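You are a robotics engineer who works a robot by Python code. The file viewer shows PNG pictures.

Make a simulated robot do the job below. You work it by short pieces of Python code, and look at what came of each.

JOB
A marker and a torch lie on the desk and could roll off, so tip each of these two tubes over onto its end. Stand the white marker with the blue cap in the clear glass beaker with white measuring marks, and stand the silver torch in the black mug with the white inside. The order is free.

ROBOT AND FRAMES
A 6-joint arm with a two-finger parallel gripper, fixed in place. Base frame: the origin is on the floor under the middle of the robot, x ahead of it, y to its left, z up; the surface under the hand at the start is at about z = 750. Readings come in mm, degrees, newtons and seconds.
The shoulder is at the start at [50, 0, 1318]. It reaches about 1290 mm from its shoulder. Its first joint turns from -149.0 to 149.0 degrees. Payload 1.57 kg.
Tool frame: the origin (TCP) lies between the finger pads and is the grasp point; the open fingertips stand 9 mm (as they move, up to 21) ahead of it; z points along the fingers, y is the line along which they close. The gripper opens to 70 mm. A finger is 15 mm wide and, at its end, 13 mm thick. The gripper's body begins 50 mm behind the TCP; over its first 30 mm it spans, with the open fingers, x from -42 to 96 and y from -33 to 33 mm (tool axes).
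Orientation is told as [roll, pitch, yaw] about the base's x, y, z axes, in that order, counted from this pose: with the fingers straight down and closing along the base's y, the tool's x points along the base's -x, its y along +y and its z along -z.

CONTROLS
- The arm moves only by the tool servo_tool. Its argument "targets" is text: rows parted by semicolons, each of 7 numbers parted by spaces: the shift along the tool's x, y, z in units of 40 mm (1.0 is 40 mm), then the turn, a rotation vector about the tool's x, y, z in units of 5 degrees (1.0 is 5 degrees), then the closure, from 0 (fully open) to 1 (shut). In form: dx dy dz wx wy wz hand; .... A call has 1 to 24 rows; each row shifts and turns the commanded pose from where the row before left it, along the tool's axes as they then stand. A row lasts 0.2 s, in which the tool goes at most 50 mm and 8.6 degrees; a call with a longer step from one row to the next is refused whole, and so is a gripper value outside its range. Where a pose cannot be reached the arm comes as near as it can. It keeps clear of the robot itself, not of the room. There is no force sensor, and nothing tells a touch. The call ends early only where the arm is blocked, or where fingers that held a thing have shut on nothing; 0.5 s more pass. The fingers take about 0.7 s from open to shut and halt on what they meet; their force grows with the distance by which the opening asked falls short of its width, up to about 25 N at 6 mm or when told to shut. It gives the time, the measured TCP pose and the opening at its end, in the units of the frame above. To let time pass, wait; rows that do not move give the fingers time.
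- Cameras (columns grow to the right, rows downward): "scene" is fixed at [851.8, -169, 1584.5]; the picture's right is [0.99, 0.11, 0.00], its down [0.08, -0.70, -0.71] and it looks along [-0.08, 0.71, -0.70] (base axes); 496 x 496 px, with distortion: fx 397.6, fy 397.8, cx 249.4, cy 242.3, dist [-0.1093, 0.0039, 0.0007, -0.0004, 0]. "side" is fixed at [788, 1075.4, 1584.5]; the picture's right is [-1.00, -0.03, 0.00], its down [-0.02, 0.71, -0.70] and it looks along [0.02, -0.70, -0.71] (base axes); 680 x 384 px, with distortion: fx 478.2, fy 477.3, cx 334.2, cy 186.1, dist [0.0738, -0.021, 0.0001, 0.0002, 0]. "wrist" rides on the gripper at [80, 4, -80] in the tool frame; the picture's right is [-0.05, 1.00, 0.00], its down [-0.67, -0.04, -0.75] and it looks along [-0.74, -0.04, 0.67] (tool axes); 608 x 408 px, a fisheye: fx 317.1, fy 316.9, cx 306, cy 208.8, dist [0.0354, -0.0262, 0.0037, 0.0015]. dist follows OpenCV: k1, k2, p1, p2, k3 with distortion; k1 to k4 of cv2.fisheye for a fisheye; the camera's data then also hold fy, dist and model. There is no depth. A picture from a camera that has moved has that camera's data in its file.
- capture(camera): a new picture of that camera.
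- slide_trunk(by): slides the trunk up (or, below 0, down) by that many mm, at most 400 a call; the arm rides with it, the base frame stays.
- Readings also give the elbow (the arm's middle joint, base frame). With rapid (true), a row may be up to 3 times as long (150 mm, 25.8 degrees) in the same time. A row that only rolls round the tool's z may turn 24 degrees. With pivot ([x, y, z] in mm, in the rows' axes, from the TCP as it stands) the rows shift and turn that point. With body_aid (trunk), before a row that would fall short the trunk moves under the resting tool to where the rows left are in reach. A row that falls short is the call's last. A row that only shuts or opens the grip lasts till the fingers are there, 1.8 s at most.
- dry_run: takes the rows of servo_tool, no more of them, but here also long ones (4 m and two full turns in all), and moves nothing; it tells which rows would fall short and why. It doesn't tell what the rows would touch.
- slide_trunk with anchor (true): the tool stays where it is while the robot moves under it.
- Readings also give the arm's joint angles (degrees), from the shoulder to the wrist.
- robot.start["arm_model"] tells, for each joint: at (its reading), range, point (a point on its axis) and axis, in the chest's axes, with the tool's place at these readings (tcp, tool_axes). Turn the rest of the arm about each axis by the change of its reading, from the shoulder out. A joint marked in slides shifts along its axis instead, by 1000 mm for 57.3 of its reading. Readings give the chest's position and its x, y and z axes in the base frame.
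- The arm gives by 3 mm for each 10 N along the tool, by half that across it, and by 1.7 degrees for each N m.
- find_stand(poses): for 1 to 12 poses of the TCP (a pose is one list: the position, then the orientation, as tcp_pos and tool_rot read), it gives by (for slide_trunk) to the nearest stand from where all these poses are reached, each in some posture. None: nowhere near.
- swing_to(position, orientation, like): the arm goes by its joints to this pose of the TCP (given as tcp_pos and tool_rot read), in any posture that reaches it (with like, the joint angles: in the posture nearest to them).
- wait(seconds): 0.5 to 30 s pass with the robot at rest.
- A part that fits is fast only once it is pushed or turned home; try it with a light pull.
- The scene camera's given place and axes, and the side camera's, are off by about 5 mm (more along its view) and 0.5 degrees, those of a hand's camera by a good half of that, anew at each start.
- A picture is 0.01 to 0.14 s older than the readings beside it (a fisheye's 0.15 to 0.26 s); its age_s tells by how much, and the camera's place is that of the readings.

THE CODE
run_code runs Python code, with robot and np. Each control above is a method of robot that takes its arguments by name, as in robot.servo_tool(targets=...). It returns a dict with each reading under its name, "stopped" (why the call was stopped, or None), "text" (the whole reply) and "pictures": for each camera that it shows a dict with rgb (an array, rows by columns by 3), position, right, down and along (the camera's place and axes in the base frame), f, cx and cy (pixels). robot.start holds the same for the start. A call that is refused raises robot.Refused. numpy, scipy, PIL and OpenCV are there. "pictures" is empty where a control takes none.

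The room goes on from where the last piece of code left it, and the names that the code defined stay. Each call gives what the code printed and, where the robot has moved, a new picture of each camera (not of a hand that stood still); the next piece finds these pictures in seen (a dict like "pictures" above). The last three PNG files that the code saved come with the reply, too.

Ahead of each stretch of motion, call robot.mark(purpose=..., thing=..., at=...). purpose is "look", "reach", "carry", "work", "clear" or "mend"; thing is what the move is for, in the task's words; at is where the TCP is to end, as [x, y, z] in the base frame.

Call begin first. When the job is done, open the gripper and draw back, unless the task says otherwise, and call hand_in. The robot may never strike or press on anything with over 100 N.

Request:
begin()

```text
The code runs in /workdir/runs/start0.
time: 0.0
tcp_pos: [654.3, 419.5, 1133.1]
tool_rot: [0.0, 0.0, 0.1]
grip_width: 69.6
joint angles: [-34.8, 0.0, 5.3, 9.4, 0.0, -90.0, 34.8]
elbow: [572.2, 360.7, 1319.2]
trunk travel left (down, up): [-813.0, 157.0]
chest position: [-0.4, 0.4, 1319.0]
chest axes: [[1.0, -0.0002, 0.0001], [0.0002, 1.0, -0.0001], [-0.0001, 0.0001, 1.0]]
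at 0 s; pictures: scene, wrist, side
```

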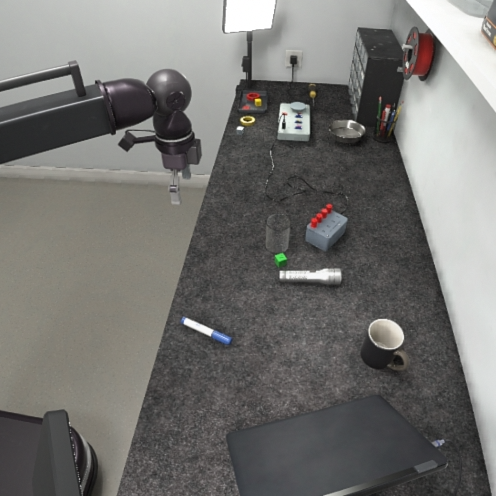

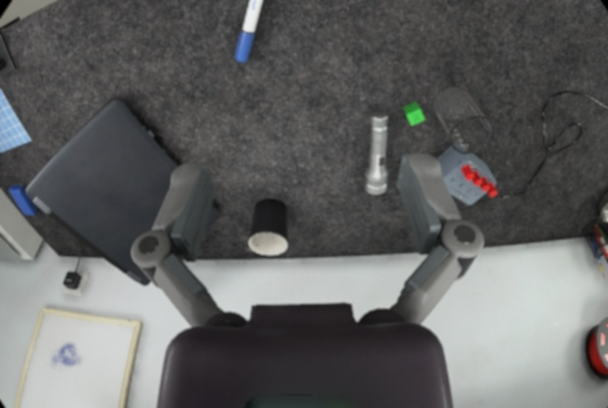

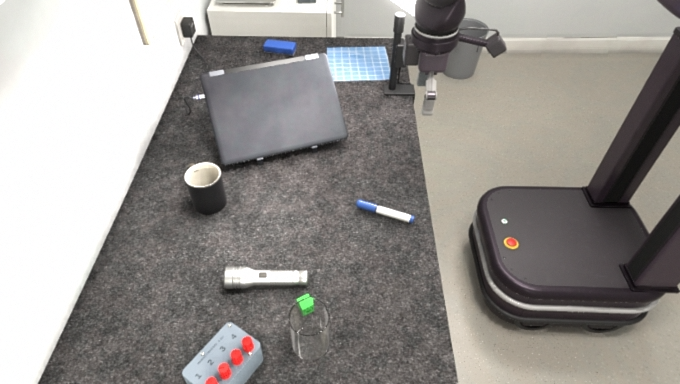

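```python
import cv2, json
from PIL import Image
S=robot.start
print({k:v for k,v in S.items() if k not in('pictures',)})
for n,p in S['pictures'].items():
    print(n,{k:(v if k!='rgb' else v.shape) for k,v in p.items()})
def crop(p,box,scale,name):
    im=Image.fromarray(p['rgb'].astype(np.uint8)).crop(box)
    im=im.resize((im.width*scale,im.height*scale),Image.BICUBIC); im.save(name)
P=S['pictures']
crop(P['scene'],(160,190,430,390),4,'a.png')
crop(P['side'],(170,150,440,384),4,'b.png')
crop(P['wrist'],(220,0,520,270),4,'c.png')
```

```text
{'stopped': None, 'text': 'time: 0.0\ntcp_pos: [654.3, 419.5, 1133.1]\ntool_rot: [0.0, 0.0, 0.1]\ngrip_width: 69.6\njoint angles: [-34.8, 0.0, 5.3, 9.4, 0.0, -90.0, 34.8]\nelbow: [572.2, 360.7, 1319.2]\ntrunk travel left (down, up): [-813.0, 157.0]\nchest position: [-0.4, 0.4, 1319.0]\nchest axes: [[1.0, -0.0002, 0.0001], [0.0002, 1.0, -0.0001], [-0.0001, 0.0001, 1.0]]', 'time': 0.0, 'tcp_pos': [654.3, 419.5, 1133.1], 'tool_rot': [0.0, 0.0, 0.1], 'grip_width': 69.6, 'joint angles': [-34.8, 0.0, 5.3, 9.4, 0.0, -90.0, 34.8], 'elbow': [572.2, 360.7, 1319.2], 'trunk travel left (down, up)': [-813.0, 157.0], 'chest position': [-0.4, 0.4, 1319.0], 'chest axes': [[1.0, -0.0002, 0.0001], [0.0002, 1.0, -0.0001], [-0.0001, 0.0001, 1.0]], 'arm_model': {'at': [-34.77, 0.01, 5.28, 9.38, -0.02, -89.96, 34.79], 'range': [[-147.0, 147.0], [0.0, 0.0], [0.0, 18.0], [0.0, 18.0], [-164.0, 164.0], [-115.0, 115.0], [-172.0, 172.0]], 'point': [[50.1, -0.1, -109.8], [50.1, -0.1, 0.2], [421.5, 257.8, 0.1], [572.4, 362.5, 0.1], [572.4, 362.5, 0.1], [654.6, 419.6, 0.1], [654.6, 419.6, -64.9]], 'axis': [[-0.0001, 0.0001, -1.0], [0.0, 0.0, 0.0], [0.8215, 0.5703, 0.0], [0.8215, 0.5703, 0.0], [0.8215, 0.5703, 0.0], [0.5703, -0.8215, 0.0002], [0.0007, 0.0002, -1.0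]], 'slides': [False, False, True, True, False, False, False], 'tcp': [654.7, 419.6, -186.0], 'tool_axes': [[-1.0, 0.0003, -0.0007], [0.0003, 1.0, 0.0002], [0.0007, 0.0002, -1.0]]}}
scene {'position': array([ 851.8, -169. , 1584.5]), 'right': array([0.9941, 0.1084, 0.    ]), 'down': array([ 0.0763, -0.6998, -0.7102]), 'along': array([-0.077 ,  0.7061, -0.704 ]), 'f': 397.6, 'cx': 249.4, 'cy': 242.3, 'fy': 397.8, 'dist': array([-0.1093,  0.0039,  0.0007, -0.0004,  0.    ]), 'model': 'radial', 'age_s': 0.071, 'rgb': (496, 496, 3)}
wrist {'position': array([ 572.9,  422.5, 1211.1]), 'right': array([0.054 , 0.9986, 0.0016]), 'down': array([ 0.6644, -0.0371,  0.7465]), 'along': array([ 0.7454, -0.0392, -0.6654]), 'f': 317.1, 'cx': 306.0, 'cy': 208.8, 'fy': 316.9, 'dist': array([ 0.0354, -0.0262,  0.0037,  0.0015]), 'model': 'fisheye', 'age_s': 0.226, 'rgb': (408, 608, 3)}
side {'position': array([ 788. , 1075.4, 1584.5]), 'right': array([-0.9997, -0.0257,  0.    ]), 'down': array([-0.0183,  0.7116, -0.7023]), 'along': array([ 0.0181, -0.7021, -0.7119]), 'f': 478.2, 'cx': 334.2, 'cy': 186.1, 'fy': 477.3, 'dist': array([ 0.0738, -0.021 ,  0.0001,  0.0002,  0.    ]), 'model': 'radial', 'age_s': 0.086, 'rgb': (384, 680, 3)}
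at 0 s; pictures: a.png, b.png, c.png
```

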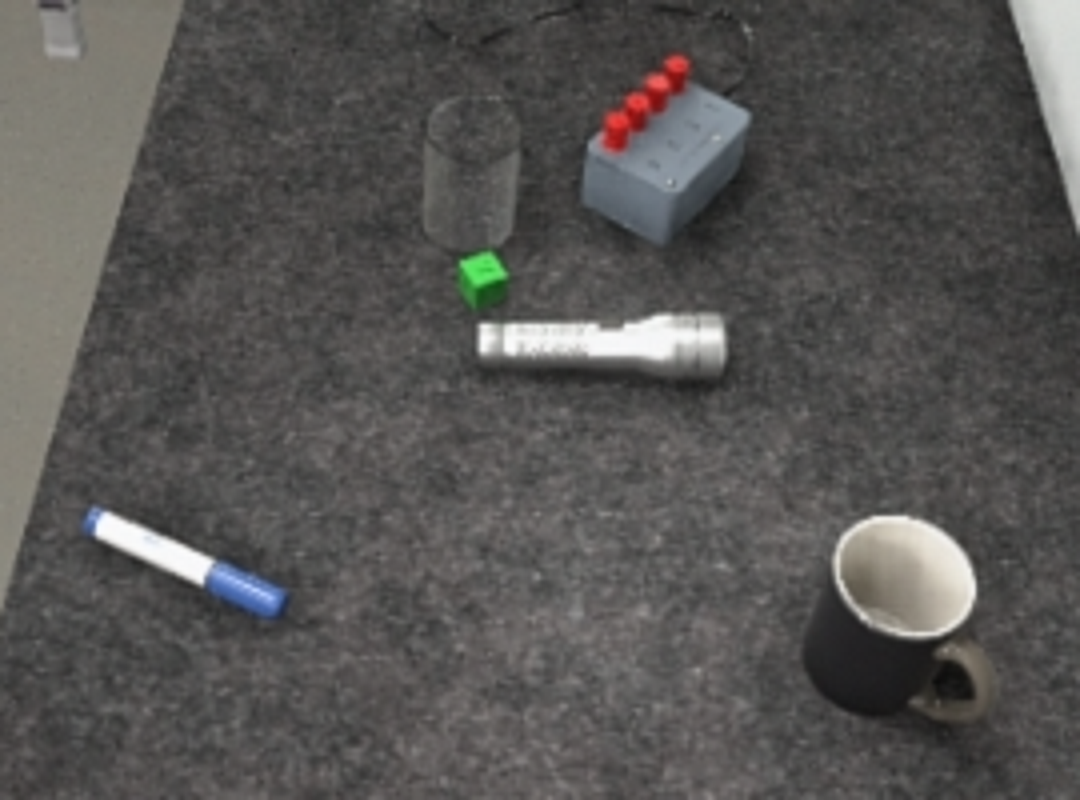

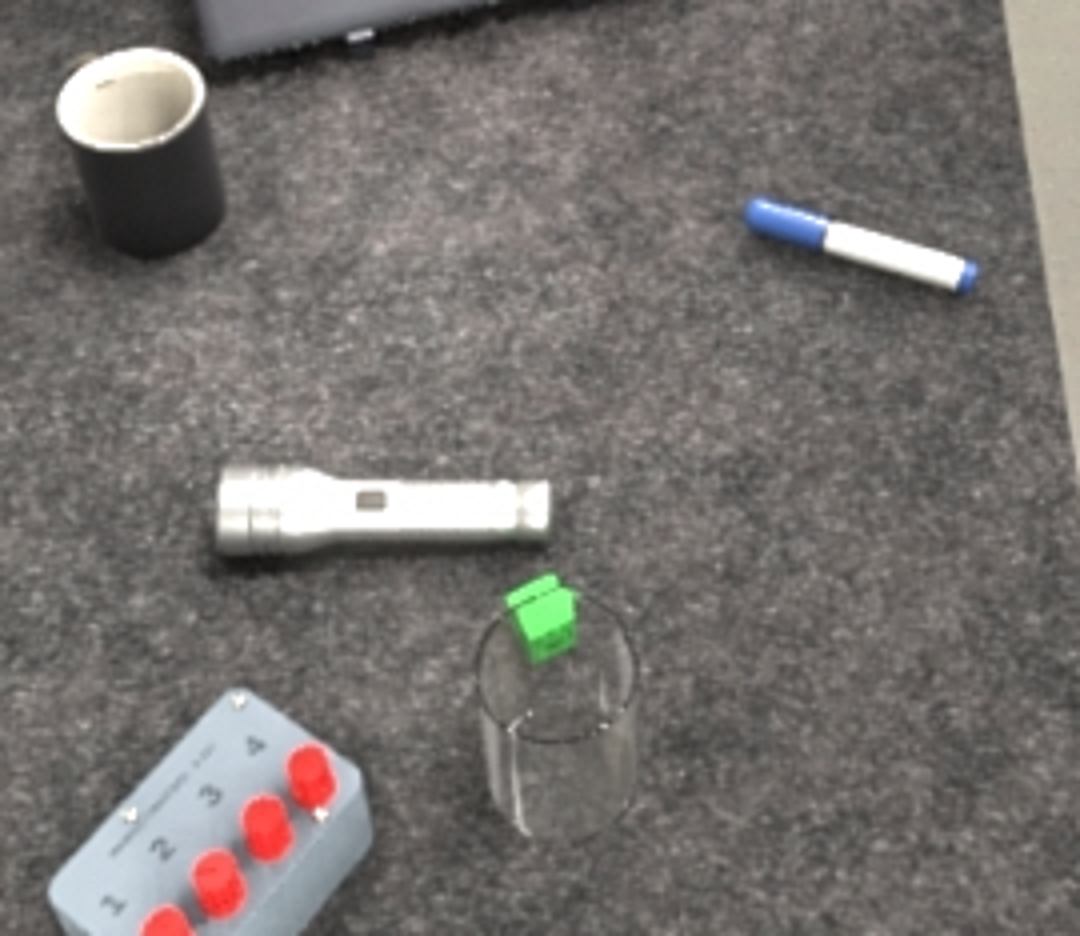

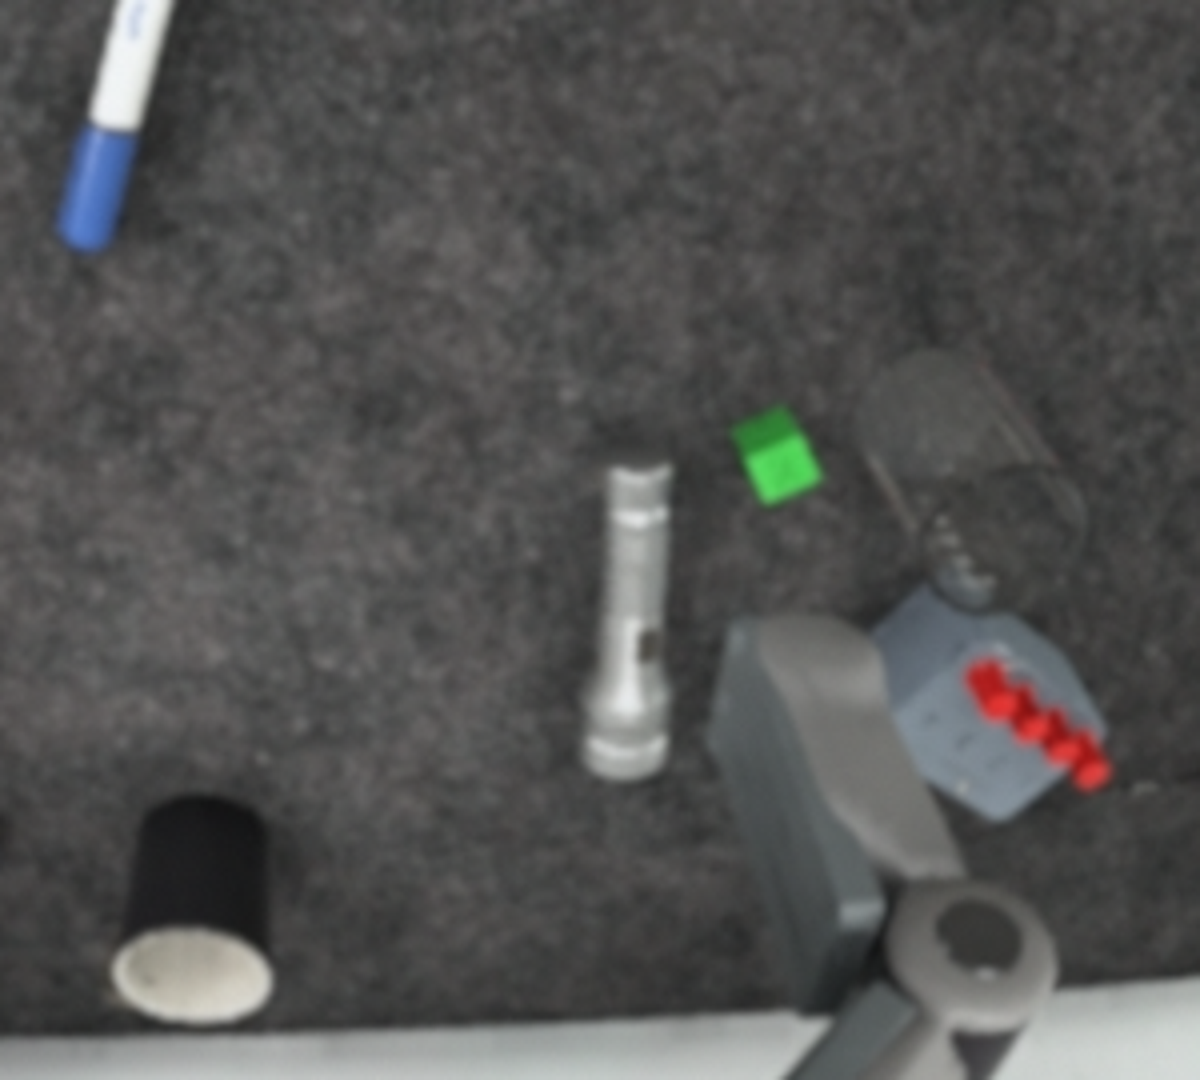

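```python
from scipy.spatial.transform import Rotation as Rot
from scipy.optimize import least_squares
def Kof(p): return np.array([[p['f'],0,p['cx']],[0,p.get('fy',p['f']),p['cy']],[0,0,1.]])
def Rof(p):
    M=np.array([p['right'],p['down'],p['along']],float); U,_,Vt=np.linalg.svd(M); return U@Vt
def ray(p,uv):
    pts=np.array(uv,float).reshape(-1,1,2)
    if p['model']=='fisheye': n=cv2.fisheye.undistortPoints(pts,Kof(p),np.array(p['dist'],float))
    else: n=cv2.undistortPointsIter(pts,Kof(p),np.array(p['dist'],float),None,None,(3,100,1e-9))
    d=np.c_[n.reshape(-1,2),np.ones(len(n))]@Rof(p)
    d/=np.linalg.norm(d,axis=1,keepdims=True)
    return d if len(d)>1 else d[0]
def proj(p,X):
    X=np.array(X,float).reshape(-1,3); c=(X-np.array(p['position']))@Rof(p).T
    if p['model']=='fisheye': uv,_=cv2.fisheye.projectPoints(c.reshape(-1,1,3),np.zeros(3),np.zeros(3),Kof(p),np.array(p['dist'],float))
    else: uv,_=cv2.projectPoints(c.reshape(-1,1,3),np.zeros(3),np.zeros(3),Kof(p),np.array(p['dist'],float))
    uv=uv.reshape(-1,2); return uv if len(uv)>1 else uv[0]
def onz(p,uv,z):
    d=ray(p,uv); o=np.array(p['position'])
    return o+d*((z-o[2])/d[...,2])[...,None]
def tri(obs):
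    A=np.zeros((3,3));b=np.zeros(3)
    for p,uv in obs:
        d=ray(p,uv);M=np.eye(3)-np.outer(d,d);A+=M;b+=M@np.array(p['position'])
    X=np.linalg.solve(A,b)
    return X.round(1),[(proj(p,X)-np.array(uv)).round(1) for p,uv in obs]
np.set_printoptions(suppress=True,precision=2)
sc=lambda x,y:(P['scene'],(160+(x+.5)/4-.5,190+(y+.5)/4-.5))
sd=lambda x,y:(P['side'],(170+(x+.5)/4-.5,150+(y+.5)/4-.5))
wr=lambda x,y:(P['wrist'],(220+(x+.5)/4-.5,(y+.5)/4-.5))
print('marker cap end',tri([sc(287,605),sd(745,212),wr(84,245)]))
print('marker cap joint',tri([sc(211,574),sd(826,235),wr(114,128)]))
print('marker tail',tri([sc(86,518),sd(977,277)]))
print('torch tail',tri([sc(477,343),sd(550,511),wr(641,462)]))
print('torch head',tri([sc(727,346),sd(218,511),wr(624,765)]))
print('torch switch',tri([sc(611,326),sd(371,499),wr(648,645)]))
print('cube top',tri([sc(483,267),sd(543,603),wr(782,467)]))
print('mug rim',tri([sc(904,577),sd(132,98),wr(193,975)]))
print('beaker rim',tri([sc(474,130),sd(557,665),wr(1003,535)]))
print('beaker bottom',tri([sc(469,220),sd(563,775),wr(930,415)]))
print('screw',tri([sc(671,183),sd(239,700),wr(962,788)]))
```

```text
marker cap end (array([752.3, 318.8, 761.4]), [array([-1.5,  1.4]), array([2. , 0.7]), array([1.8, 5.2])])
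marker cap joint (array([705.6, 335.9, 762.1]), [array([-0.8,  0.9]), array([2. , 0.6]), array([1.1, 4.3])])
marker tail (array([625.7, 366.7, 765.9]), [array([0.6, 0.1]), array([ 0.6, -0.1])])
torch tail (array([853.8, 530.8, 766.2]), [array([-0.6,  0.9]), array([1.4, 0.9]), array([0.5, 3.1])])
torch head (array([1020.5,  538.7,  774.6]), [array([-0.6,  0.9]), array([0.2, 0.3]), array([0.7, 1.5])])
torch switch (array([941. , 539.1, 783.7]), [array([-1. ,  1.2]), array([1.5, 1.6]), array([0.2, 3.9])])
cube top (array([852.5, 589.8, 776.1]), [array([-1.1,  1.5]), array([1.6, 1.2]), array([0.9, 4.4])])
mug rim (array([1095.3,  319.4,  843.9]), [array([-0.5,  1.8]), array([1.6, 1.4]), array([1. , 3.3])])
beaker rim (array([839.1, 659.6, 841.3]), [array([-1.1,  1.2]), array([1.7, 1.7]), array([0.1, 4.6])])
beaker bottom (array([839.6, 662.9, 749.6]), [array([-1.1,  1. ]), array([1.5, 1.4]), array([0.1, 3.9])])
screw (array([980.7, 670.9, 822.3]), [array([-0.5, -6. ]), array([-1.1,  3.1]), array([-9.6, -3.1])])
at 0 s; pictures: none, as the robot has not moved
```

```python
def rectify(p,z=750,x0=560,x1=1260,y0=100,y1=900,res=1.0):
    xs=np.arange(x0,x1,res); ys=np.arange(y1,y0,-res)
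    X,Y=np.meshgrid(xs,ys); W=np.c_[X.ravel(),Y.ravel(),np.full(X.size,z)]
    uv=proj(p,W).reshape(X.shape+(2,)).astype(np.float32)
    return cv2.remap(p['rgb'].astype(np.uint8),uv[...,0],uv[...,1],cv2.INTER_CUBIC),xs,ys
Rs={n:rectify(P[n]) for n in P}
Image.fromarray(np.hstack([Rs[n][0] for n in('scene','side','wrist')])).save('a.png')
def bp(im,s1=1.8,s2=10):
    g=cv2.cvtColor(im,cv2.COLOR_RGB2GRAY).astype(np.float32)
    return cv2.GaussianBlur(g,(0,0),s1)-cv2.GaussianBlur(g,(0,0),s2),g
def match(pa,pb,h=30,s=22,step=40,thr=0.5,z=750,**kw):
    A,xs,ys=rectify(pa,z,**kw);B,_,_=rectify(pb,z,**kw)
    a,ga=bp(A);b,gb=bp(B);out=[]
    for r in range(h+s,a.shape[0]-h-s,step):
        for c in range(h+s,a.shape[1]-h-s,step):
            t=a[r-h:r+h+1,c-h:c+h+1];tg=ga[r-h:r+h+1,c-h:c+h+1];ug=gb[r-h:r+h+1,c-h:c+h+1]
            if tg.min()<8 or ug.min()<8 or tg.max()>175 or ug.max()>175: continue
            m=cv2.matchTemplate(b[r-h-s:r+h+s+1,c-h-s:c+h+s+1],t,cv2.TM_CCOEFF_NORMED)
            _,v,_,(i,j)=cv2.minMaxLoc(m)
            if v<thr or i in(0,2*s) or j in(0,2*s): continue
            di=.5*(m[j,i-1]-m[j,i+1])/(m[j,i-1]-2*v+m[j,i+1]);dj=.5*(m[j-1,i]-m[j+1,i])/(m[j-1,i]-2*v+m[j+1,i])
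            Xa=np.array([xs[c],ys[r],z]);Xb=Xa+[i+di-s,-(j+dj-s),0]
            out.append((proj(pa,Xa),proj(pb,Xb),Xa,Xb-Xa,v))
    return out
MM={}
for a,b in(('scene','side'),('scene','wrist'),('side','wrist')):
    m=match(P[a],P[b]);MM[a,b]=m
    print(a,b,len(m))
    for k in m[::max(1,len(m)//8)]: print('  ',k[2],k[3],round(k[4],2))
```

```text
scene side 100
   [652. 688. 750.] [ 1.47 -8.36  0.  ] 0.84
   [1172.  648.  750.] [ 1.53 -7.79  0.  ] 0.77
   [812. 568. 750.] [ 0.91 -8.28  0.  ] 0.71
   [652. 488. 750.] [ 1.66 -8.58  0.  ] 0.87
   [812. 448. 750.] [ 2.04 -8.19  0.  ] 0.86
   [852. 368. 750.] [ 2.24 -8.52  0.  ] 0.88
   [892. 288. 750.] [ 2.54 -8.66  0.  ] 0.89
   [1052.  248.  750.] [ 3.07 -8.68  0.  ] 0.59
   [732. 168. 750.] [ 2.3  -9.96  0.  ] 0.87
scene wrist 127
   [652. 848. 750.] [-6.52 -7.73  0.  ] 0.53
   [732. 768. 750.] [-8.22 -8.27  0.  ] 0.82
   [1132.  608.  750.] [-12.85  -9.64   0.  ] 0.7
   [772. 488. 750.] [-9.34 -6.36  0.  ] 0.86
   [892. 448. 750.] [-10.83  -6.86   0.  ] 0.88
   [812. 368. 750.] [-10.12  -6.38   0.  ] 0.87
   [772. 288. 750.] [-9.78 -7.3   0.  ] 0.59
   [932. 248. 750.] [-10.72  -6.04   0.  ] 0.76
   [692. 168. 750.] [-10.54  -5.6    0.  ] 0.88
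side wrist 92
   [692. 688. 750.] [-8.83  1.1   0.  ] 0.61
   [1172.  608.  750.] [-14.89  -3.19   0.  ] 0.63
   [1172.  528.  750.] [-15.33  -1.16   0.  ] 0.64
   [892. 448. 750.] [-12.39   1.08   0.  ] 0.86
   [1132.  408.  750.] [-15.34  -0.1    0.  ] 0.71
   [812. 328. 750.] [-12.34   2.58   0.  ] 0.85
   [732. 248. 750.] [-11.97   3.69   0.  ] 0.85
   [772. 208. 750.] [-12.54   3.75   0.  ] 0.86
   [812. 168. 750.] [-13.07   3.94   0.  ] 0.79
at 0 s; pictures: none, as the robot has not moved
```

```python
R0=np.diag([-1.,1,-1])
def toR(rpy): return Rot.from_euler('xyz',rpy,degrees=True).as_matrix()@R0
def toRPY(R): return Rot.from_matrix(R@R0.T).as_euler('xyz',degrees=True)
def corr(p,v):
    q=dict(p);R=Rof(p);R2=Rot.from_rotvec(np.radians(v[3:6])).as_matrix()@R
    q['position']=np.array(p['position'])+np.array(v[:3])@R
    q['right'],q['down'],q['along']=R2;return q
names=['scene','side','wrist']
PAIRS=[(a,P[a],b,P[b],np.array([k[0] for k in m]),np.array([k[1] for k in m])) for (a,b),m in MM.items()]
sig=np.r_[[3,3,6,.3,.3,.3]*2,[1.8,1.8,3,.18,.18,.18]]
def solve():
    def res(v):
        C={n:v[6*i:6*i+6] for i,n in enumerate(names)};z=750+v[18];r=[]
        for a,pa,b,pb,ua,ub in PAIRS:
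            d=(onz(corr(pa,C[a]),ua,z)-onz(corr(pb,C[b]),ub,z))[:,:2].ravel()/0.8
            r.append(np.sign(d)*np.sqrt(2*(np.sqrt(1+d*d)-1)))
        return np.r_[np.concatenate(r),v[:18]/sig,v[18]/4]
    s=least_squares(res,np.zeros(19),x_scale=np.r_[sig,4],diff_step=None,jac='3-point')
    sd_=np.sqrt(np.diag(np.linalg.inv(s.jac.T@s.jac)))
    print('rms',np.sqrt(np.mean(s.fun[:-19]**2))*.8);print(s.x[:18].reshape(3,6),750+s.x[18]);print(sd_[:18].reshape(3,6),sd_[18])
    return {n:s.x[6*i:6*i+6] for i,n in enumerate(names)},750+s.x[18]
CAL,ZD=solve()
P0=S['pictures'];P={n:corr(P0[n],CAL[n]) for n in names}
print('marker cap end',tri([sc(287,605),sd(745,212),wr(84,245)]))
print('marker cap joint',tri([sc(211,574),sd(826,235),wr(114,128)]))
print('marker tail',tri([sc(86,518),sd(977,277)]))
print('torch tail',tri([sc(477,343),sd(550,511),wr(641,462)]))
print('torch head',tri([sc(727,346),sd(218,511),wr(624,765)]))
print('torch switch',tri([sc(611,326),sd(371,499),wr(648,645)]))
print('cube top',tri([sc(483,267),sd(543,603),wr(782,467)]))
print('mug rim',tri([sc(904,577),sd(132,98),wr(193,975)]))
print('beaker rim',tri([sc(474,130),sd(557,665),wr(1003,535)]))
print('beaker bottom',tri([sc(469,220),sd(563,775),wr(930,415)]))
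print(robot.dry_run(targets='-1.9 -2.3 8 0 0 0 0')['text'])
crop(P['scene'],(110,110,230,220),8,'a.png')
crop(P['side'],(395,15,515,125),8,'b.png')
```

```text
rms 0.5589334845916584
[[-3.9   1.19  1.08  0.1  -0.04 -0.1 ]
 [ 2.49 -0.07  2.28  0.21 -0.16 -0.15]
 [ 0.69  1.84  3.75  0.3  -0.25 -0.02]] 750.1472677854143
[[2.06 1.76 3.82 0.05 0.08 0.08]
 [2.11 1.77 3.92 0.04 0.08 0.09]
 [1.51 1.43 1.94 0.04 0.09 0.08]] 2.279376317436877
marker cap end (array([751.3, 320.1, 759.6]), [array([-0.2,  0.2]), array([ 0. , -0.1]), array([0.5, 0.3])])
marker cap joint (array([704.8, 337.1, 759.9]), [array([ 0.5, -0.1]), array([ 0.1, -0.2]), array([-0.2, -0.8])])
marker tail (array([620.7, 367.4, 760.1]), [array([0.3, 0.1]), array([ 0.3, -0.1])])
torch tail (array([852.5, 531.5, 765.9]), [array([ 0.2, -0.4]), array([-0.4, -0.2]), array([-0.3, -1. ])])
torch head (array([1018.4,  539.1,  775.2]), [array([-0.1, -0.7]), array([-1.4, -0.8]), array([-0.3, -1.8])])
torch switch (array([939.2, 539.6, 783.9]), [array([-0.3, -0.3]), array([-0.2,  0.4]), array([-0.7,  0.2])])
cube top (array([851.3, 590.3, 775.8]), [array([-0.4,  0.2]), array([-0.2,  0.1]), array([0.2, 0.5])])
mug rim (array([1092.3,  320.7,  844. ]), [array([-0.2, -0.2]), array([-0.2,  0.4]), array([-0.5,  0.1])])
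beaker rim (array([837.9, 659.7, 841.1]), [array([-0.4,  0. ]), array([-0.1,  0.4]), array([-0.4,  0.6])])
beaker bottom (array([838.6, 663.3, 749.3]), [array([-0.3, -0.2]), array([-0.3,  0.3]), array([-0.5,  0.2])])
would fall short: row 1 (row 1: the arm can't take that pose from this posture; short by 341.0 mm and 0.0 degrees; no clear posture reaches the last pose from here; with body_aid the robot looks for a place from which the rows are in reach)
at 0 s; pictures: scene, wrist, side, a.png, b.png
```

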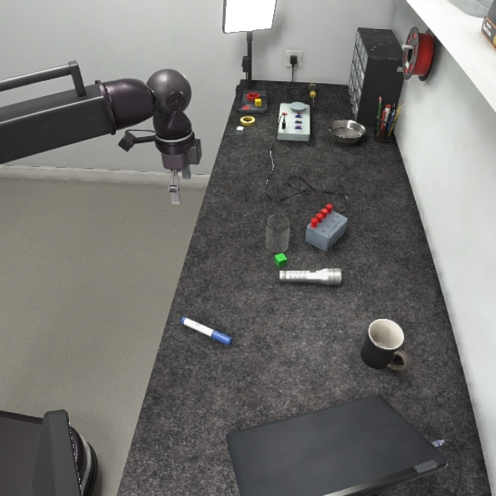

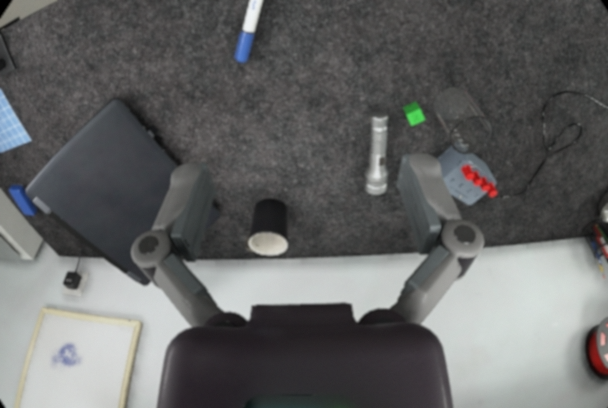

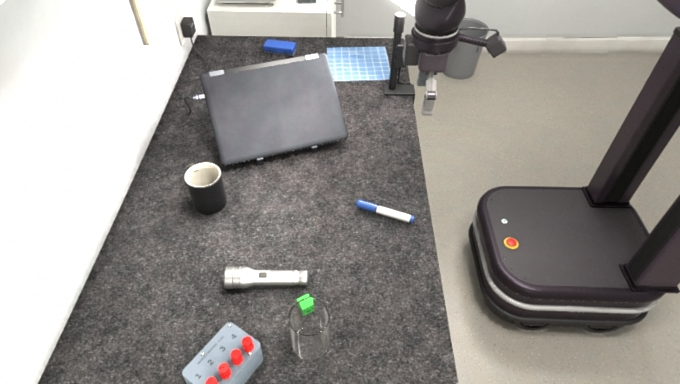

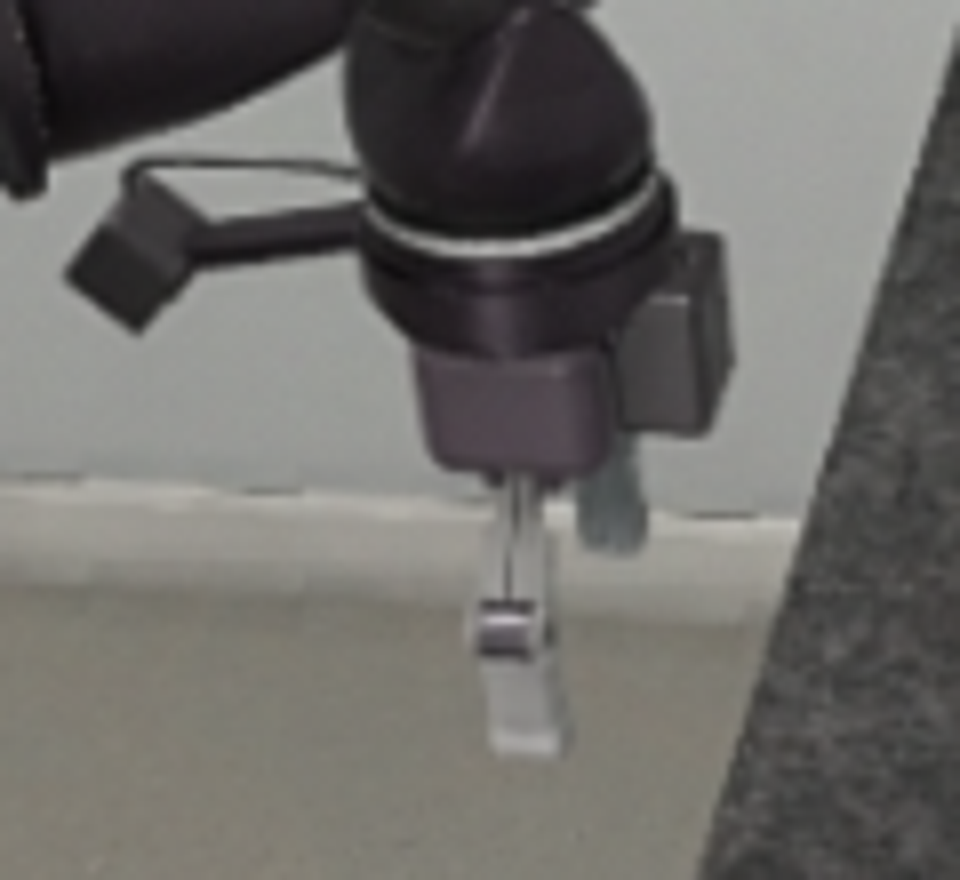

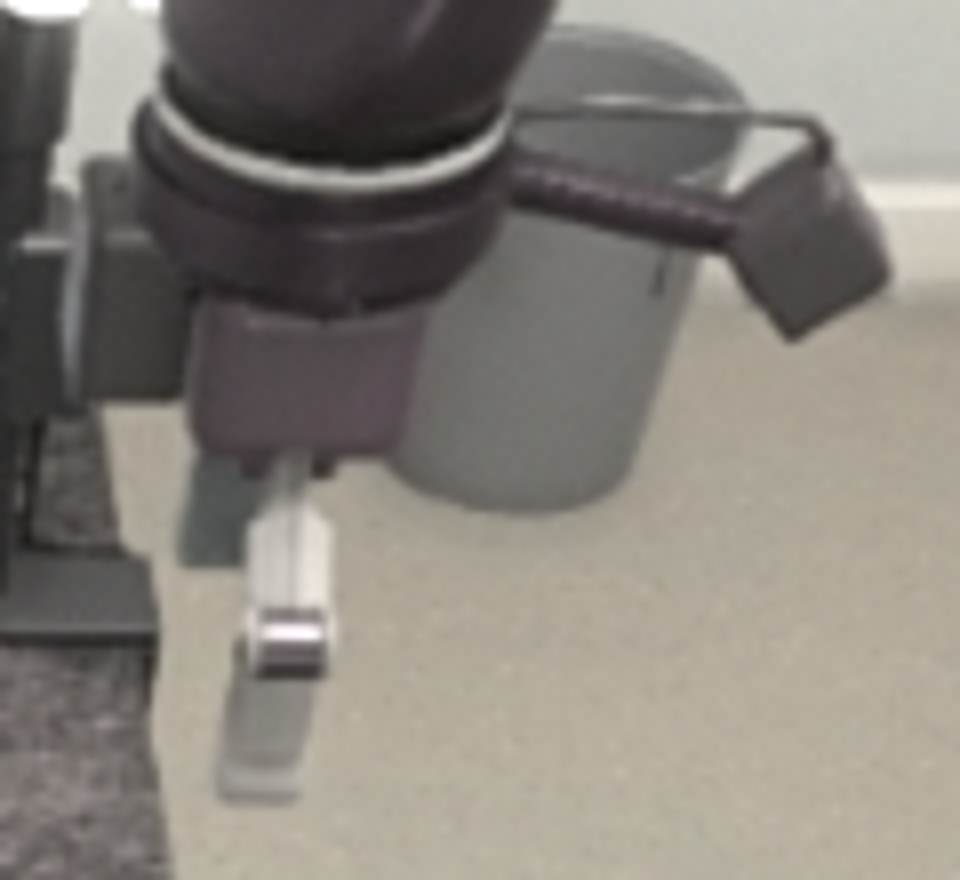

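```python
for t in ['0 0 0.25 0 0 0 0','0 0 1 0 0 0 0','0 0 2 0 0 0 0','0 0 4 0 0 0 0','0 0 -1 0 0 0 0','0 0 -2 0 0 0 0',';'.join(['0 0 1 0 0 0 0']*8),';'.join(['0 0 0.4 0 0 0 0']*20),'-1.9 -2.3 0 0 0 0 0','0 0 0 0 -9 0 0','0 0 0 0 4 0 0']:
    r=robot.dry_run(targets=t);print(t[:40],'->',r['text'])
print({k:v for k,v in r.items() if k!='pictures'})
print(robot.find_stand(poses=[[730,328,765,0,0,-20]])['text'])
print(robot.find_stand(poses=[[730,328,765,0,0,-20],[730,328,800,0,0,-20]])['text'])
print(robot.find_stand(poses=[[730,328,765,0,0,-20],[730,328,900,0,0,-20]])['text'])
```

```text
0 0 0.25 0 0 0 0 -> would fall short: row 1 (row 1: the arm can't take that pose from this posture; short by 10.0 mm and 0.0 degrees; no clear posture reaches the last pose from here; with body_aid the robot looks for a place from which the rows are in reach)
0 0 1 0 0 0 0 -> would fall short: row 1 (row 1: the arm can't take that pose from this posture; short by 40.0 mm and 0.0 degrees; no clear posture reaches the last pose from here; with body_aid the robot looks for a place from which the rows are in reach)
0 0 2 0 0 0 0 -> would fall short: row 1 (row 1: the arm can't take that pose from this posture; short by 80.0 mm and 0.0 degrees; no clear posture reaches the last pose from here; with body_aid the robot looks for a place from which the rows are in reach)
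0 0 4 0 0 0 0 -> would fall short: row 1 (row 1: the arm can't take that pose from this posture; short by 160.0 mm and 0.0 degrees; no clear posture reaches the last pose from here; with body_aid the robot looks for a place from which the rows are in reach)
0 0 -1 0 0 0 0 -> would fall short: row 1 (row 1: the arm can't take that pose from this posture; short by 40.0 mm and 0.0 degrees; no clear posture reaches the last pose from here; with body_aid the robot looks for a place from which the rows are in reach)
0 0 -2 0 0 0 0 -> would fall short: row 1 (row 1: the arm can't take that pose from this posture; short by 80.0 mm and 0.0 degrees; no clear posture reaches the last pose from here; with body_aid the robot looks for a place from which the rows are in reach)
0 0 1 0 0 0 0;0 0 1 0 0 0 0;0 0 1 0 0 0  -> would fall short: row 1, 2, 3, 4, 5, 6, 7, 8 (row 1: the arm can't take that pose from this posture; short by 40.0 mm and 0.0 degrees; no clear posture reaches the last pose from here; with body_aid the robot looks for a place from which the rows are in reach)
0 0 0.4 0 0 0 0;0 0 0.4 0 0 0 0;0 0 0.4  -> would fall short: row 1, 2, 3, 4, 5, 6, 7, 8, 9, 10, 11, 12, 13, 14, 15, 16, 17, 18, 19, 20 (row 1: the arm can't take that pose from this posture; short by 16.0 mm and 0.0 degrees; no clear posture reaches the last pose from here; with body_aid the robot looks for a place from which the rows are in reach)
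-1.9 -2.3 0 0 0 0 0 -> every row is in reach
0 0 0 0 -9 0 0 -> would fall short: row 1 (row 1: the arm can't take that pose from this posture; short by 2.0 mm and 38.0 degrees; no clear posture reaches the last pose from here; with body_aid the robot looks for a place from which the rows are in reach)
0 0 0 0 4 0 0 -> would fall short: row 1 (row 1: the arm can't take that pose from this posture; short by 1.0 mm and 13.0 degrees; no clear posture reaches the last pose from here; it does with the tool turned by [0.0, -15.0, 0.0] degrees about the base axes; with body_aid the robot looks for a place from which the rows are in reach)
{'stopped': None, 'text': "would fall short: row 1 (row 1: the arm can't take that pose from this posture; short by 1.0 mm and 13.0 degrees; no clear posture reaches the last pose from here; it does with the tool turned by [0.0, -15.0, 0.0] degrees about the base axes; with body_aid the robot looks for a place from which the rows are in reach)", 'would fall short': "row 1 (row 1: the arm can't take that pose from this posture; short by 1.0 mm and 13.0 degrees; no clear posture reaches the last pose from here; it does with the tool turned by [0.0, -15.0, 0.0] degrees about the base axes; with body_aid the robot looks for a place from which the rows are in reach)"}
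by: None
by: None
by: None
at 0 s; pictures: scene, wrist, side
```

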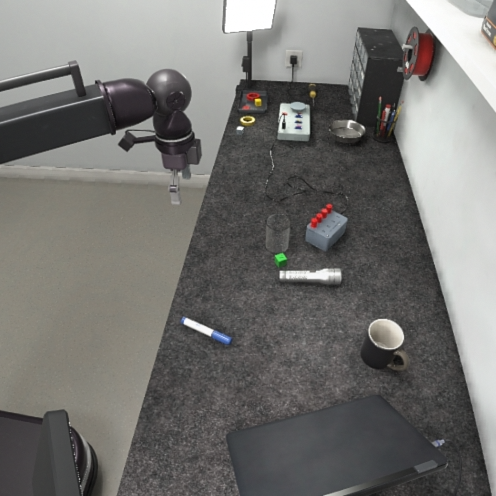

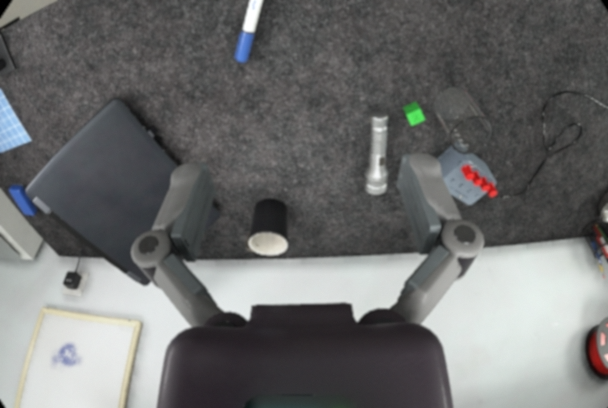

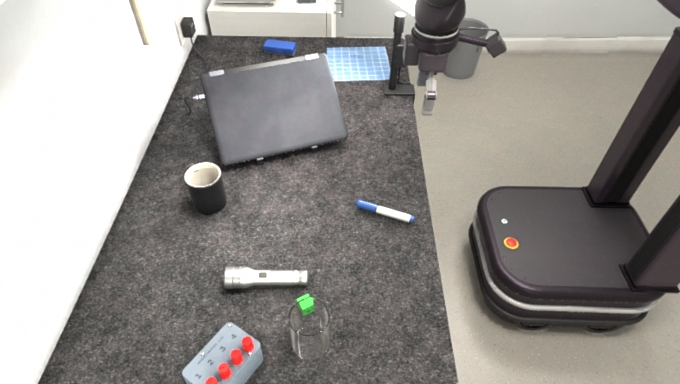

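```python
LW=186.0
def pose(r): return np.array(r['tcp_pos'],float),toR(r['tool_rot'])
def graspR(d_down,theta):
    # d_down: unit vector along the tube toward the end that will go down; tool leans by theta toward it
    d=np.array(d_down,float);d/=np.linalg.norm(d)
    n=np.array([0,0,-1.]);n-=d*(n@d);n/=np.linalg.norm(n)
    t=np.radians(theta);z=np.cos(t)*n+np.sin(t)*d;x=np.cos(t)*d-np.sin(t)*n
    return np.c_[x,np.cross(z,x),z]
def ease(n):
    k=np.arange(n)+.5;ramp=max(1,min(4,n/2));v=np.minimum(1,np.minimum(k,n-k)/ramp)
    return np.cumsum(v)/v.sum()
def plan(r,p1,R1,g0,g1=None,n=None,vmax=40,wmax=7):
    p0,Ra=pose(r);g1=g0 if g1 is None else g1
    w0=p0-LW*Ra[:,2];w1=np.array(p1,float)-LW*R1[:,2];dz=w1[2]-w0[2];w1[2]=w0[2]
    rv=Rot.from_matrix(Ra.T@R1).as_rotvec()
    for N in ([n] if n else range(1,25)):
        rows=[];path=[];p,R=p0,Ra
        for s in ease(N):
            Rn=Ra@Rot.from_rotvec(rv*s).as_matrix();pn=w0+(w1-w0)*s+LW*Rn[:,2]
            rows.append(np.r_[R.T@(pn-p)/40,np.degrees(Rot.from_matrix(R.T@Rn).as_rotvec())/5,g0+(g1-g0)*s]);p,R=pn,Rn;path.append((p,R))
        rows=np.array(rows)
        if np.linalg.norm(rows[:,:3],axis=1).max()*40<=vmax and np.linalg.norm(rows[:,3:6],axis=1).max()*5<=wmax: break
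    return ';'.join(' '.join('%.4f'%v for v in row) for row in rows),dz,path
def show(r): print(r['text'],'| stopped:',r['stopped'])
m_cap=np.array([751.3,320.1,760.0]);m_tail=np.array([620.7,367.4,759.5])
dm=(m_tail-m_cap)/np.linalg.norm(m_tail-m_cap)
Rm=graspR(dm,15);gm=m_cap+27*dm;pm=gm-13.5*Rm[:,2]
T,dz,path=plan(S,pm,Rm,0,0.3)
print(pm,toRPY(Rm),dz,len(path),path[-1][0]);print(robot.dry_run(targets=T)['text'])
crop(P['side'],(345,190,425,232),12,'a.png');crop(P['wrist'],(220,0,280,75),12,'b.png')
```

```text
[729.15 328.12 772.96] [  0.    14.79 -19.91] -366.31037096684304 6 [ 729.15  328.12 1139.27]
every row is in reach
at 0 s; pictures: scene, wrist, side, a.png, b.png
```

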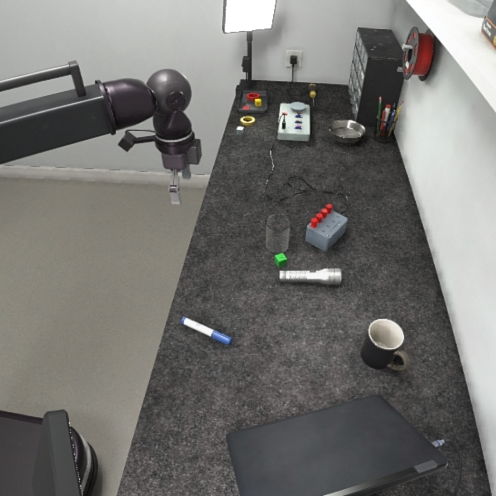

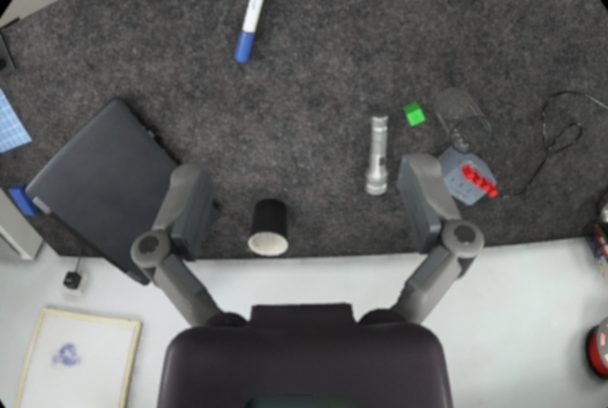

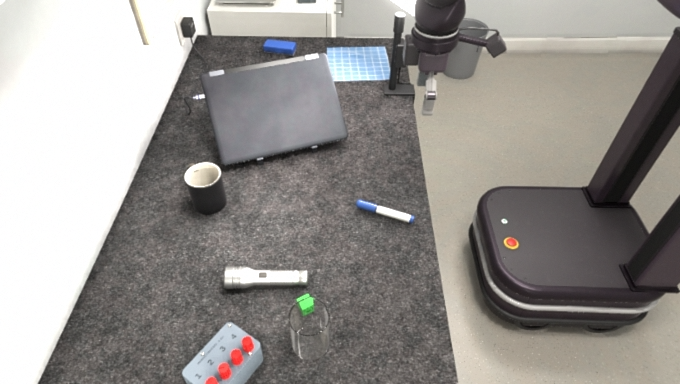

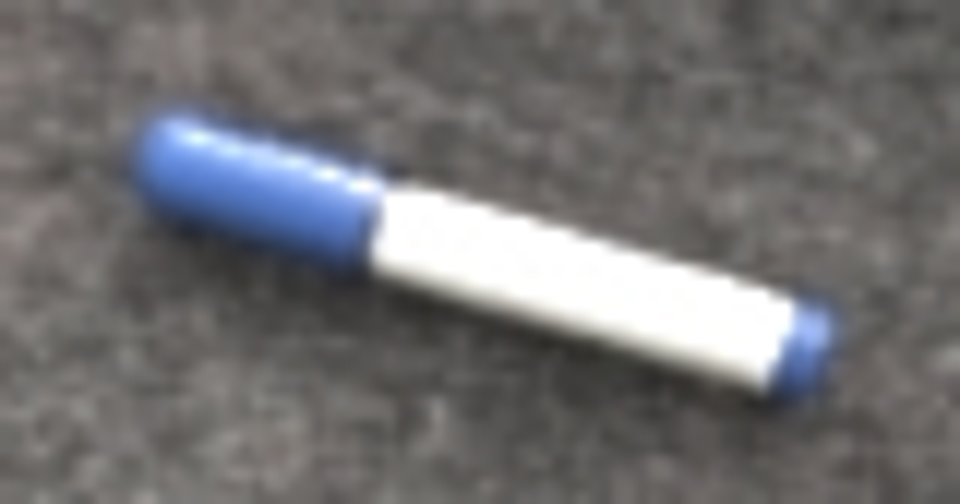

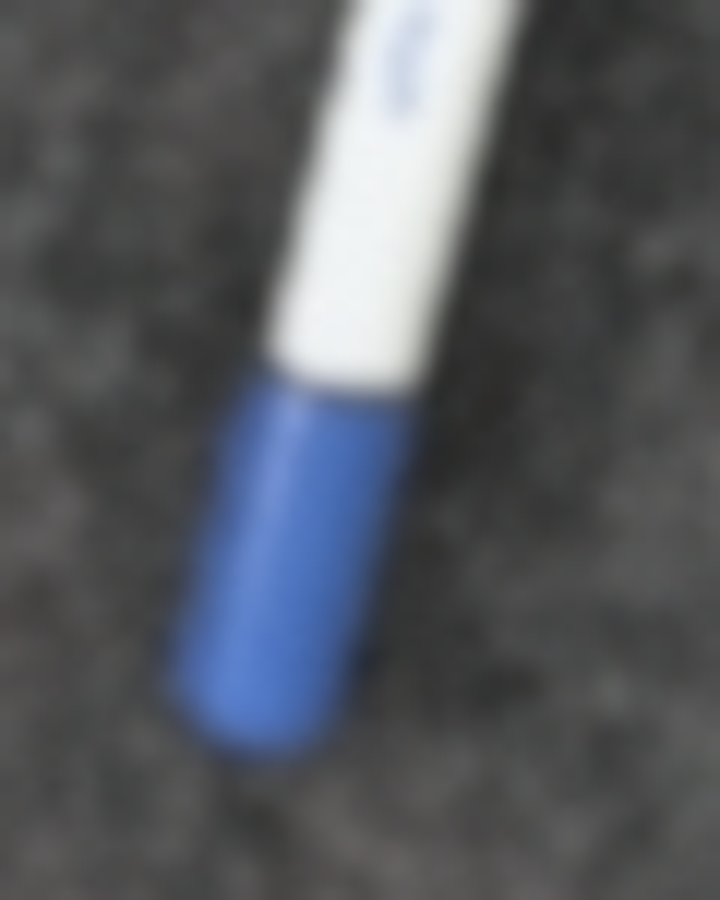

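```python
robot.mark(purpose='reach',thing='white marker with the blue cap',at=pm.round(1).tolist())
r=robot.servo_tool(targets=T);show(r)
W1=robot.capture(camera='wrist')['pictures']['wrist']
r=robot.slide_trunk(by=float(round(pm[2]+55-r['tcp_pos'][2],1)));show(r)
c=robot.capture(camera='wrist');W2=c['pictures']['wrist'];print(c['text'])
```

```text
time: 2.0
tcp_pos: [730.6, 327.9, 1138.7]
tool_rot: [0.3, 14.8, -19.8]
grip_width: 49.6
joint angles: [-23.3, 0.0, 6.8, 10.8, 10.4, -100.6, 44.0]
elbow: [682.7, 269.9, 1318.9]
joints allow a turn about the tool's z of: [120.0, -210.0]
trunk travel left (down, up): [-813.0, 157.0]
chest position: [-0.3, 0.3, 1319.0]
chest axes: [[1.0, -0.0002, 0.0], [0.0002, 1.0, 0.0], [0.0, 0.0, 1.0]] | stopped: None
time: 6.1
tcp_pos: [728.5, 328.8, 828.0]
tool_rot: [0.2, 14.7, -19.7]
grip_width: 49.6
joint angles: [-23.3, 0.0, 6.8, 10.8, 10.4, -100.5, 44.0]
elbow: [684.2, 270.9, 1006.4]
trunk travel left (down, up): [-503.0, 467.0]
chest position: [-1.4, -0.3, 1008.6]
chest axes: [[1.0, -0.0002, 0.0001], [0.0002, 1.0, 0.0], [-0.0001, 0.0, 1.0]] | stopped: None
taken
at 6 s; pictures: scene, wrist, side
```

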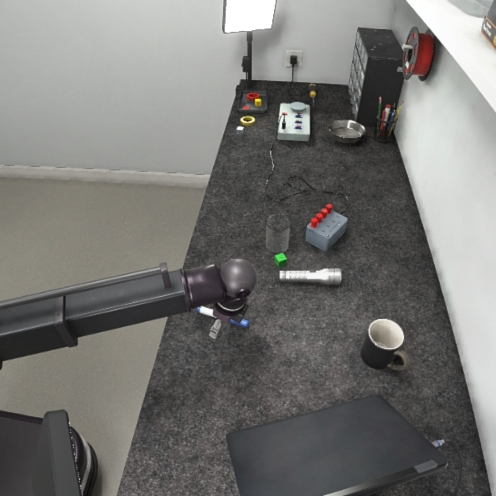

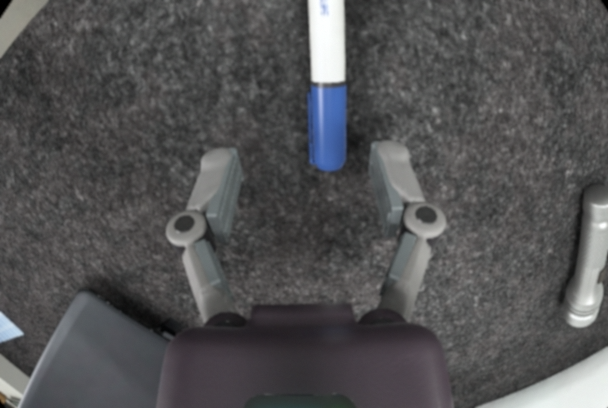

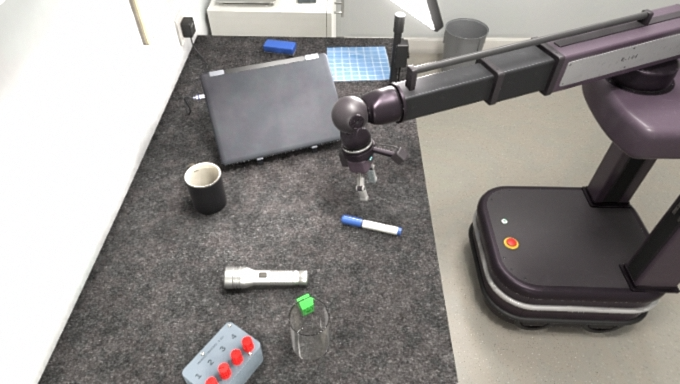

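```python
A={n:robot.capture(camera=n)['pictures'][n] for n in names}
im=np.vstack([np.hstack([W1['rgb'],W2['rgb']]),np.hstack([seen['wrist']['rgb'],A['wrist']['rgb']])]).astype(np.uint8)
Image.fromarray(im).save('a.png')
crop(A['side'],(330,200,410,250),12,'b.png');crop(A['scene'],(185,295,265,345),12,'c.png')
for w in (W1,W2,A['wrist']): print(w['position'],w['right'],w['down'],w['along'],w['age_s'])
```

```text
[ 676.8  350.7 1235.9] [ 0.39  0.92 -0.01] [ 0.77 -0.32  0.55] [ 0.5  -0.22 -0.84] 0.249
[676.3 352.2 924.4] [ 0.39  0.92 -0.01] [ 0.77 -0.32  0.55] [ 0.5  -0.22 -0.83] 0.247
[676.3 352.2 924.4] [ 0.39  0.92 -0.01] [ 0.77 -0.32  0.55] [ 0.5  -0.22 -0.83] 0.247
at 6 s; pictures: a.png, b.png, c.png
```

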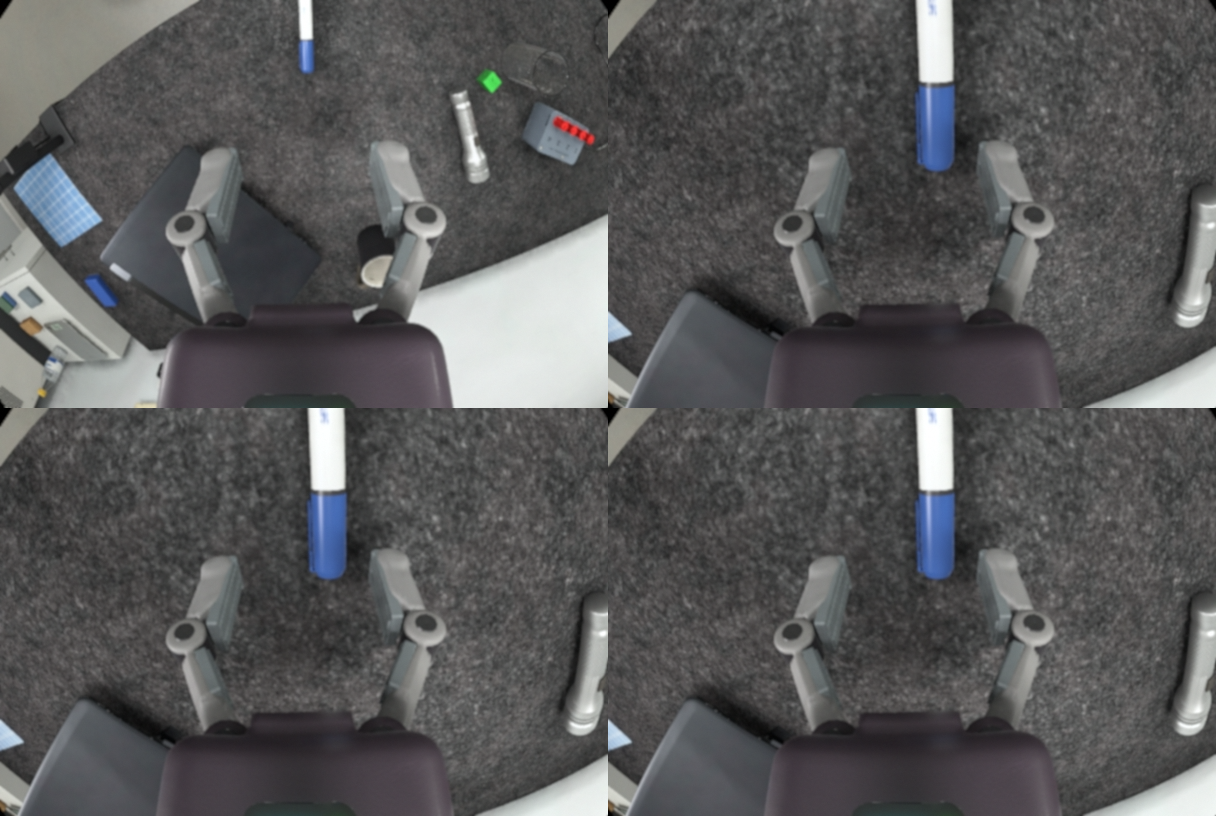

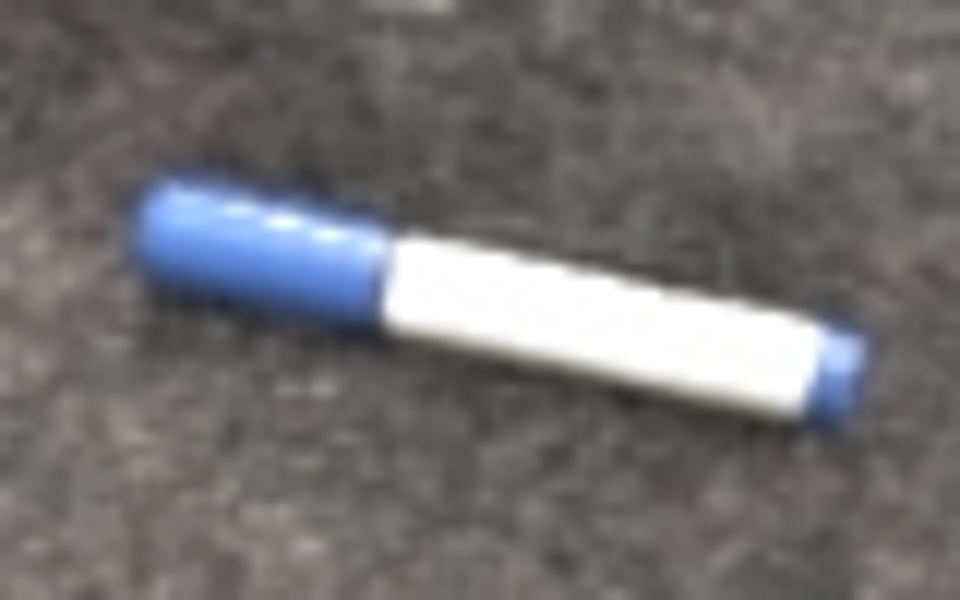

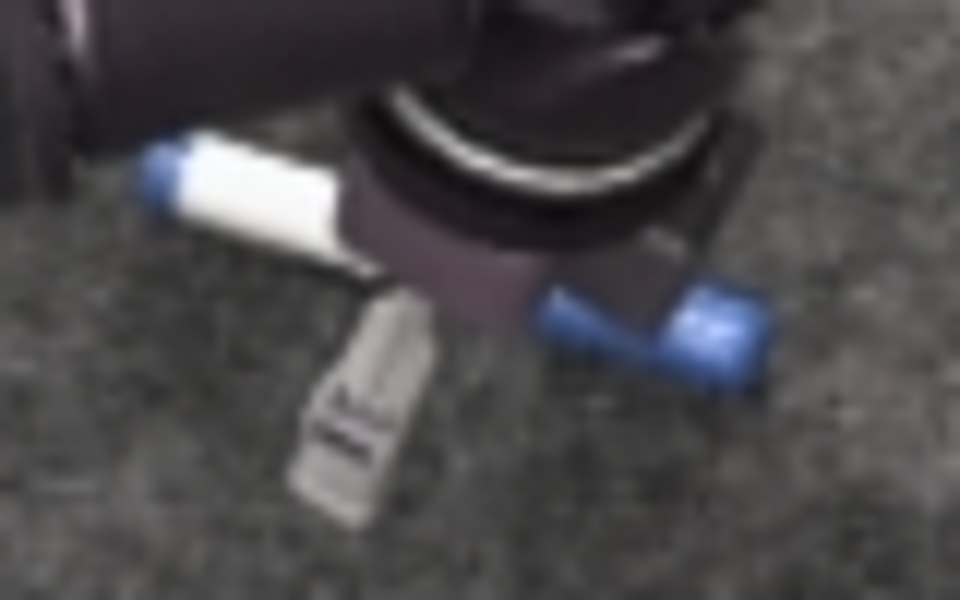

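```python
def cal(D): return {n:corr(D[n],CAL[n]) for n in D}
def cp(box,s,x,y): return (box[0]+(x+.5)/s-.5,box[1]+(y+.5)/s-.5)
Q=cal(A)
print(tri([(Q['side'],cp((330,200),12,132,225)),(Q['scene'],cp((185,295),12,772,345))]))
print(tri([(Q['side'],cp((330,200),12,862,380)),(Q['scene'],cp((185,295),12,140,168))]))
print('wrist',onz(Q['wrist'],(328,169),760),onz(Q['wrist'],(328,85),760))
w1=corr(W1,CAL['wrist']);print('W1',onz(w1,(307,72),760),onz(w1,(306,40),760))
r=robot.wait(seconds=0.5);show(r)
A=({n:robot.capture(camera=n)['pictures'][n] for n in names})
crop(A['side'],(330,200,410,250),12,'b.png');crop(A['wrist'],(150,0,608,300),2,'c.png')
```

```text
(array([787.2, 372. , 762.8]), [array([-0.3,  0. ]), array([-0.3, -0. ])])
(array([651.4, 403.4, 759.7]), [array([ 0.3, -0.1]), array([0.3, 0. ])])
wrist [759.05 330.88 760.  ] [714.04 348.18 760.  ]
W1 [749.24 320.29 760.  ] [704.76 337.27 760.  ]
time: 6.6
tcp_pos: [728.5, 328.9, 828.0]
tool_rot: [0.2, 14.7, -19.7]
grip_width: 49.6
joint angles: [-23.3, 0.0, 6.8, 10.8, 10.3, -100.5, 44.0]
elbow: [684.2, 270.9, 1006.4]
trunk travel left (down, up): [-503.0, 467.0]
chest position: [-1.3, -0.3, 1008.6]
chest axes: [[1.0, -0.0002, 0.0], [0.0002, 1.0, 0.0], [0.0, 0.0, 1.0]] | stopped: None
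at 7 s; pictures: scene, wrist, side, b.png, c.png
```

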